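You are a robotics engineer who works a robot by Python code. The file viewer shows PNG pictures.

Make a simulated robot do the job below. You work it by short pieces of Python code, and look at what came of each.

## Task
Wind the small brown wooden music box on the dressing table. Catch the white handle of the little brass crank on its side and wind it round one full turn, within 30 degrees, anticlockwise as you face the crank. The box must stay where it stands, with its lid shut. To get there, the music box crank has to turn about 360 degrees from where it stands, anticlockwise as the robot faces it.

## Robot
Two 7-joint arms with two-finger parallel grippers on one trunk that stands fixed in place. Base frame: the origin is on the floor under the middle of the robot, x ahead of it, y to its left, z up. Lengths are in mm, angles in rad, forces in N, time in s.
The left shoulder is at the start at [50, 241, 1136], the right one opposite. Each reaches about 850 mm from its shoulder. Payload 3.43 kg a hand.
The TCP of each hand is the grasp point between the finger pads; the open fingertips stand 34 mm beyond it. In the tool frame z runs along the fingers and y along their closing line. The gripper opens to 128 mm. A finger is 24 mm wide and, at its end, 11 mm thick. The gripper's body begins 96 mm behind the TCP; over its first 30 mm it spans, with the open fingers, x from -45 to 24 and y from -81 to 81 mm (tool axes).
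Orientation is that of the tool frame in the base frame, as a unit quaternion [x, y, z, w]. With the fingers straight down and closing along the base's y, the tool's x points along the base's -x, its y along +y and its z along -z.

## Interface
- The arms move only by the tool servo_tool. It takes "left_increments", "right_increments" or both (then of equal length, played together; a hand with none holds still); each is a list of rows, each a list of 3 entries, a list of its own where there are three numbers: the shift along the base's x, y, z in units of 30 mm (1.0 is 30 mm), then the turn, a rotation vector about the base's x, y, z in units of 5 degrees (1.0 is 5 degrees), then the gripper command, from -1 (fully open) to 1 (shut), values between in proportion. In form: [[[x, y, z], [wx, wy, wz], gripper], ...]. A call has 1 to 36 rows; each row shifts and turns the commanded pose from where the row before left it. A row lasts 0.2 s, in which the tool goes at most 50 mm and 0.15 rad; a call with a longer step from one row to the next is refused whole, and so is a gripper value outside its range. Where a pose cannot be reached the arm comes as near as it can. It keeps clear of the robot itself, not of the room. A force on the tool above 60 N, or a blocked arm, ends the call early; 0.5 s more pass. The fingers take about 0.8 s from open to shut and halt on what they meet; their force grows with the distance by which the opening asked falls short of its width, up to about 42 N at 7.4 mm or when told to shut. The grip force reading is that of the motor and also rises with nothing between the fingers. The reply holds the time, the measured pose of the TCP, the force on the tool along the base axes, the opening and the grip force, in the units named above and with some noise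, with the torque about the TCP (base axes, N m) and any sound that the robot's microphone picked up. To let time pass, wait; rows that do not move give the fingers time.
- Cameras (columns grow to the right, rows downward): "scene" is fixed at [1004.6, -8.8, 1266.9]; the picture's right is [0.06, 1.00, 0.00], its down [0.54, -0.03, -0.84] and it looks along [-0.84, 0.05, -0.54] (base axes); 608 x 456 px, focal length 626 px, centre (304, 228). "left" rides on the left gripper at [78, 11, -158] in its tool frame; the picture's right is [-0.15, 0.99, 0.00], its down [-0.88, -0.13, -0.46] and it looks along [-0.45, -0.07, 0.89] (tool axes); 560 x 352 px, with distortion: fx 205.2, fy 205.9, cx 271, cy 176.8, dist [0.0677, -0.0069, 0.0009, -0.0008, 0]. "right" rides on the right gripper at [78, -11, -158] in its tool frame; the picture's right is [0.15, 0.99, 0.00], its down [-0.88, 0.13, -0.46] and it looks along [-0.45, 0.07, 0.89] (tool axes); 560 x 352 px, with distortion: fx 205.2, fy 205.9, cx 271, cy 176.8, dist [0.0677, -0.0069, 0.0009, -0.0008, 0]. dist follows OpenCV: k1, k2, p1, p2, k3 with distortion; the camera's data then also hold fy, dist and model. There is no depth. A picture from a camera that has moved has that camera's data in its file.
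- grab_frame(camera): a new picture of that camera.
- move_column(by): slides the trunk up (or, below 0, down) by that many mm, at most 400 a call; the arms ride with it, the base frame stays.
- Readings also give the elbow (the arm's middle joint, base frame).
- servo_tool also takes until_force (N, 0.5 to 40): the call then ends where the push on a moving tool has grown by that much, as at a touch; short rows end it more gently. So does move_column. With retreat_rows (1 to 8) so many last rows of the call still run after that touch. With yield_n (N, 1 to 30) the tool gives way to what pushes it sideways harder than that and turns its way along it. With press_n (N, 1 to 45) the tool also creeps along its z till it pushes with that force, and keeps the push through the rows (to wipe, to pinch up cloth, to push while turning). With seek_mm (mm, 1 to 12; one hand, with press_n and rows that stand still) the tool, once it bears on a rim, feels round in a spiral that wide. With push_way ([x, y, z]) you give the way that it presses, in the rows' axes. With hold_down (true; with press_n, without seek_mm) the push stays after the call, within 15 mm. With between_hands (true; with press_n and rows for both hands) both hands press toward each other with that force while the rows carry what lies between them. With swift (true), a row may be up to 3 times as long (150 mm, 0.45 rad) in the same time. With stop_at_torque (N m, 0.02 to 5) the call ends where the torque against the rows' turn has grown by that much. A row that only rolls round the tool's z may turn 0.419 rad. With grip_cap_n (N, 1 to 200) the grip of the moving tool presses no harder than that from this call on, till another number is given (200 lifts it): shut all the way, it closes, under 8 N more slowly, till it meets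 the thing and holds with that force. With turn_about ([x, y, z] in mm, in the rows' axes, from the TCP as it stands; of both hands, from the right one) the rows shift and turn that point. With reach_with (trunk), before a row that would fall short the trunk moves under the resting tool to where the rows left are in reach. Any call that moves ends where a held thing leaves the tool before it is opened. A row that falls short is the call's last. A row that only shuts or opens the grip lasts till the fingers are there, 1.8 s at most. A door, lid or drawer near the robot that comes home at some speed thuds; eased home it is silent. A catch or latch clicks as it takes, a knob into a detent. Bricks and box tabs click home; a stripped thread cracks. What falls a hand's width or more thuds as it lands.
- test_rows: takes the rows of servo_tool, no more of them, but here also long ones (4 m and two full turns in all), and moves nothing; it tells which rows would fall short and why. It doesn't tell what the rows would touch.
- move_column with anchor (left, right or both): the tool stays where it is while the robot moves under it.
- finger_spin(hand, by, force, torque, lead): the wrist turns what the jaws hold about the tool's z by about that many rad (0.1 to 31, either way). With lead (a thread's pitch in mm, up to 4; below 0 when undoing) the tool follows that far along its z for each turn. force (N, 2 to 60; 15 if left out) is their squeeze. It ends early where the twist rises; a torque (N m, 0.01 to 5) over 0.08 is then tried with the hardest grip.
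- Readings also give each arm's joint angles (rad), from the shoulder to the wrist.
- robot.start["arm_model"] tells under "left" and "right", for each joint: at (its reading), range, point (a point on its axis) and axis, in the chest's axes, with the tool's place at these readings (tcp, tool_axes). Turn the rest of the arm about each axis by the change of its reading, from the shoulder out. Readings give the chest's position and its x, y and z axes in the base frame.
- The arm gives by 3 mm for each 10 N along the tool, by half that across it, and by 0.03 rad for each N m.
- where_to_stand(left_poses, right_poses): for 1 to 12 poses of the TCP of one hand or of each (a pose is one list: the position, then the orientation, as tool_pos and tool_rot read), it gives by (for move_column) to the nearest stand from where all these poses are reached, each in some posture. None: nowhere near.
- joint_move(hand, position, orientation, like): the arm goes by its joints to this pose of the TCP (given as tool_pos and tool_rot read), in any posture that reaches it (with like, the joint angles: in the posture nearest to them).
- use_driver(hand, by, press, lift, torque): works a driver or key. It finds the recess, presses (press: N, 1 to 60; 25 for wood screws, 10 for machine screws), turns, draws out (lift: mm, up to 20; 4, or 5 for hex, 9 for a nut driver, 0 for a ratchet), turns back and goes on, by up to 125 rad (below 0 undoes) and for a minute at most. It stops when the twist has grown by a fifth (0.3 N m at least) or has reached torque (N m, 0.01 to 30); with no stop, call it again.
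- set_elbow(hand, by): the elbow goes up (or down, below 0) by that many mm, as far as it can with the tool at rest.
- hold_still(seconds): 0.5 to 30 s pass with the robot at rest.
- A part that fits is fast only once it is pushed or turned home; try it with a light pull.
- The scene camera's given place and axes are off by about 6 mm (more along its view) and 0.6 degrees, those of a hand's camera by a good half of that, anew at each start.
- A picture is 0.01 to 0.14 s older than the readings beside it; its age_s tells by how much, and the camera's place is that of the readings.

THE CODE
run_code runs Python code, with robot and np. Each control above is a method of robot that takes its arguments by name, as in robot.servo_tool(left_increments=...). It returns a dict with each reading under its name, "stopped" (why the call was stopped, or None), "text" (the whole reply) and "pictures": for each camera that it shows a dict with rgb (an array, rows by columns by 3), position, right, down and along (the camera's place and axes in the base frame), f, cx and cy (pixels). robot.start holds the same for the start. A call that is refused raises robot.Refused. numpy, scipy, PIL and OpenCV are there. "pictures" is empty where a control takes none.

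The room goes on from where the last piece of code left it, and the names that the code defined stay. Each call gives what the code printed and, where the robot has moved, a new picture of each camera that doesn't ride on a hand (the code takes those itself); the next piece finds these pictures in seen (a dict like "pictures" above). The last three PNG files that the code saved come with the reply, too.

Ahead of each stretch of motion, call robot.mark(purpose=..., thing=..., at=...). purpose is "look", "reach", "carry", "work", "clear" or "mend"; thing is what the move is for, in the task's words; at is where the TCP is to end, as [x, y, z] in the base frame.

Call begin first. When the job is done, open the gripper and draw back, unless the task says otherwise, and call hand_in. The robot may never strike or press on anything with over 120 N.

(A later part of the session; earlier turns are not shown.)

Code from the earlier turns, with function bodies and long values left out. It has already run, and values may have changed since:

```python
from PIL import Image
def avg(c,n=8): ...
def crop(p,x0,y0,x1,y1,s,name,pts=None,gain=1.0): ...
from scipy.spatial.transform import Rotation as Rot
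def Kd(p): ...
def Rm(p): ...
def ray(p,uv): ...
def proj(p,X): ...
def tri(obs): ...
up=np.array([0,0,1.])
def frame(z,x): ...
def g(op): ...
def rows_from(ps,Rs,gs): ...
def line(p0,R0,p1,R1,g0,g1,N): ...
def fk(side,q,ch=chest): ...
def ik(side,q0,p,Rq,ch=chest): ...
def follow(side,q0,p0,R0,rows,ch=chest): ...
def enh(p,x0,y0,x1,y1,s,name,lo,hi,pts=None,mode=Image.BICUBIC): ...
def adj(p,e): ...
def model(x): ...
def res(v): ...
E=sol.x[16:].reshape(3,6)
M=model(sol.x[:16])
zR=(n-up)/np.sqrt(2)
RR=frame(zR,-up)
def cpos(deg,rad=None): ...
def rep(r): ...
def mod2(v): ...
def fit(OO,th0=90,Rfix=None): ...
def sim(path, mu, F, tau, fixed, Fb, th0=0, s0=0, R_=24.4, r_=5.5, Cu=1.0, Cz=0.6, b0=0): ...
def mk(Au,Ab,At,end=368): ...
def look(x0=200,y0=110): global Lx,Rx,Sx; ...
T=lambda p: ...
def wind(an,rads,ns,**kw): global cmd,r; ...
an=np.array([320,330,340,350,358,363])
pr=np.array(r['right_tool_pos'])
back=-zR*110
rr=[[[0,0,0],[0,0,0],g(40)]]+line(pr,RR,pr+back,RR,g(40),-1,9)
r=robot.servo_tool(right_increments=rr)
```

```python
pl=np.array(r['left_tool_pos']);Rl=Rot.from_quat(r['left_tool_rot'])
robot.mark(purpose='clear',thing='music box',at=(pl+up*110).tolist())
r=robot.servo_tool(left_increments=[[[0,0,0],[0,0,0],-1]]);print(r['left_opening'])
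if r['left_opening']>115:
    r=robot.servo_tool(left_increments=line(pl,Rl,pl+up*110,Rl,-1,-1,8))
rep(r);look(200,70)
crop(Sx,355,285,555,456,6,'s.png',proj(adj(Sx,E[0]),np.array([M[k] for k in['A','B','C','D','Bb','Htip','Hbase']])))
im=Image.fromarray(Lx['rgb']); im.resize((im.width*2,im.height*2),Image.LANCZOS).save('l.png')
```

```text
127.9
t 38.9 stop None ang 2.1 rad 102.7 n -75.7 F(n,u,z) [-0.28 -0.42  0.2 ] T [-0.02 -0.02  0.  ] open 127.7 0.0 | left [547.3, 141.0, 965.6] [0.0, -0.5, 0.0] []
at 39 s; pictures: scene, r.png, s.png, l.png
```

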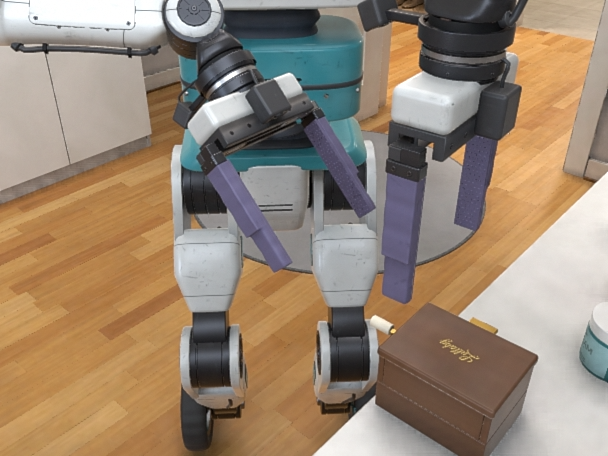

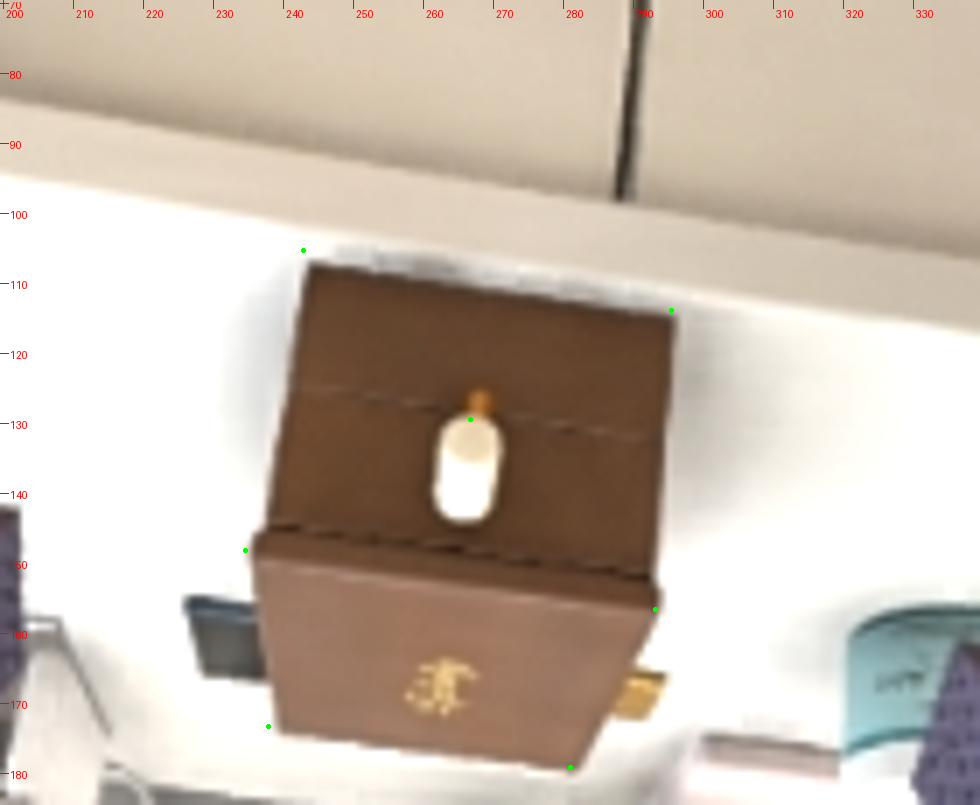

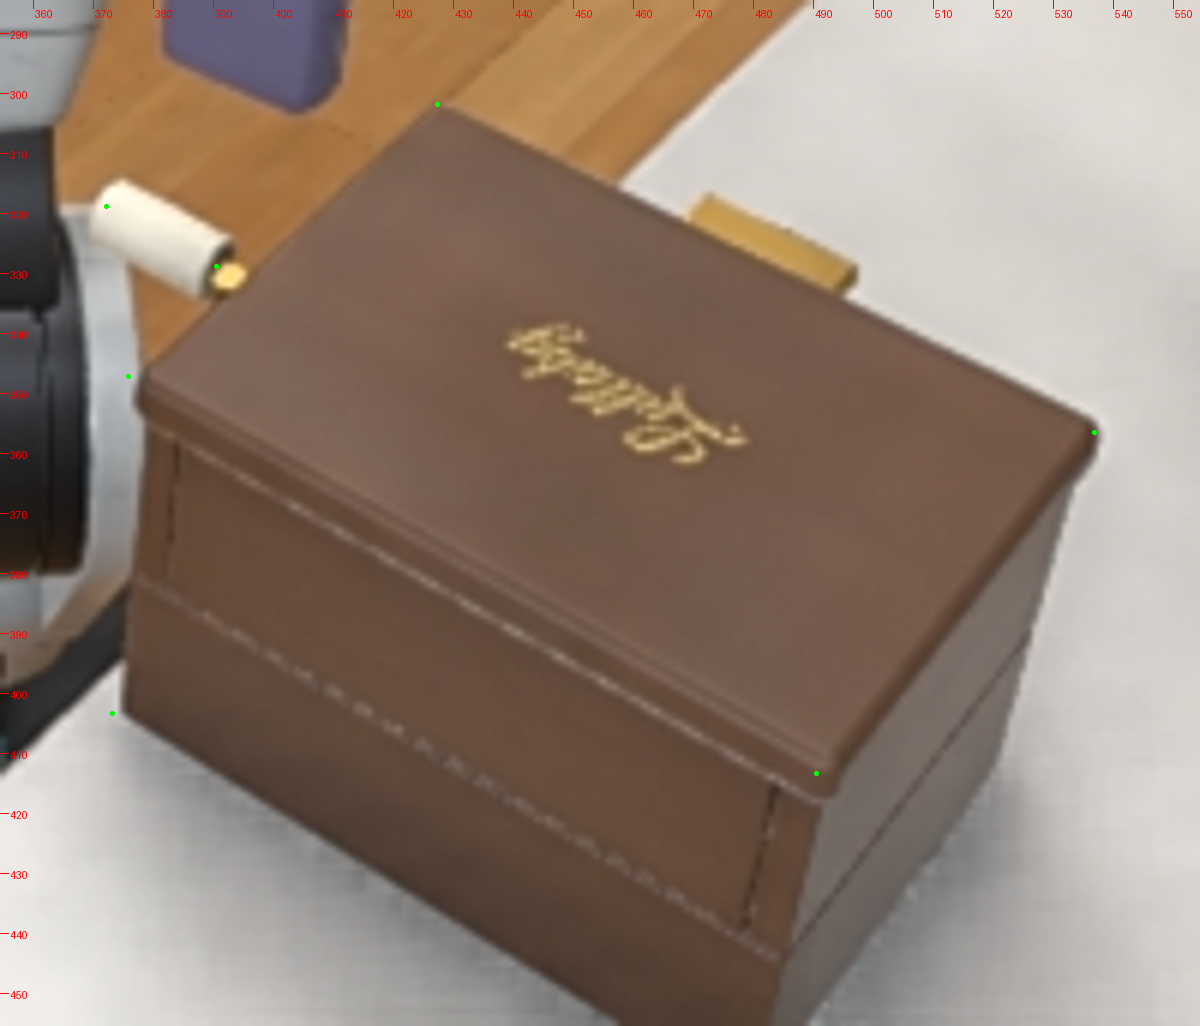

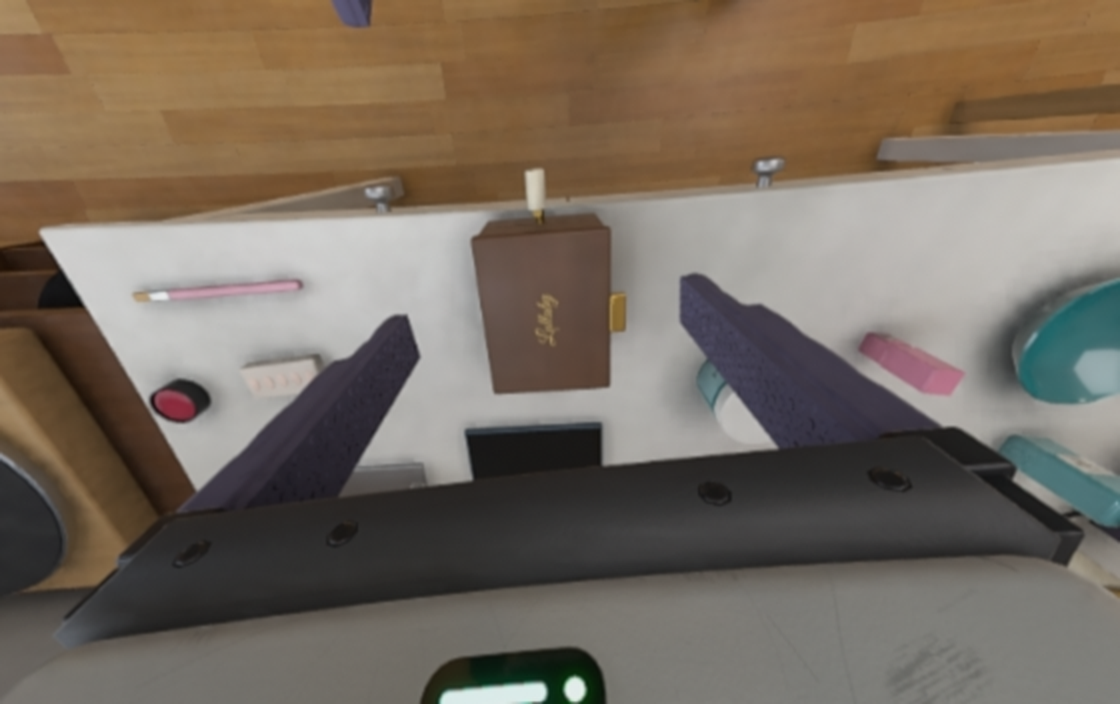

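Request:
hand_in()

```text
Handed in.
```

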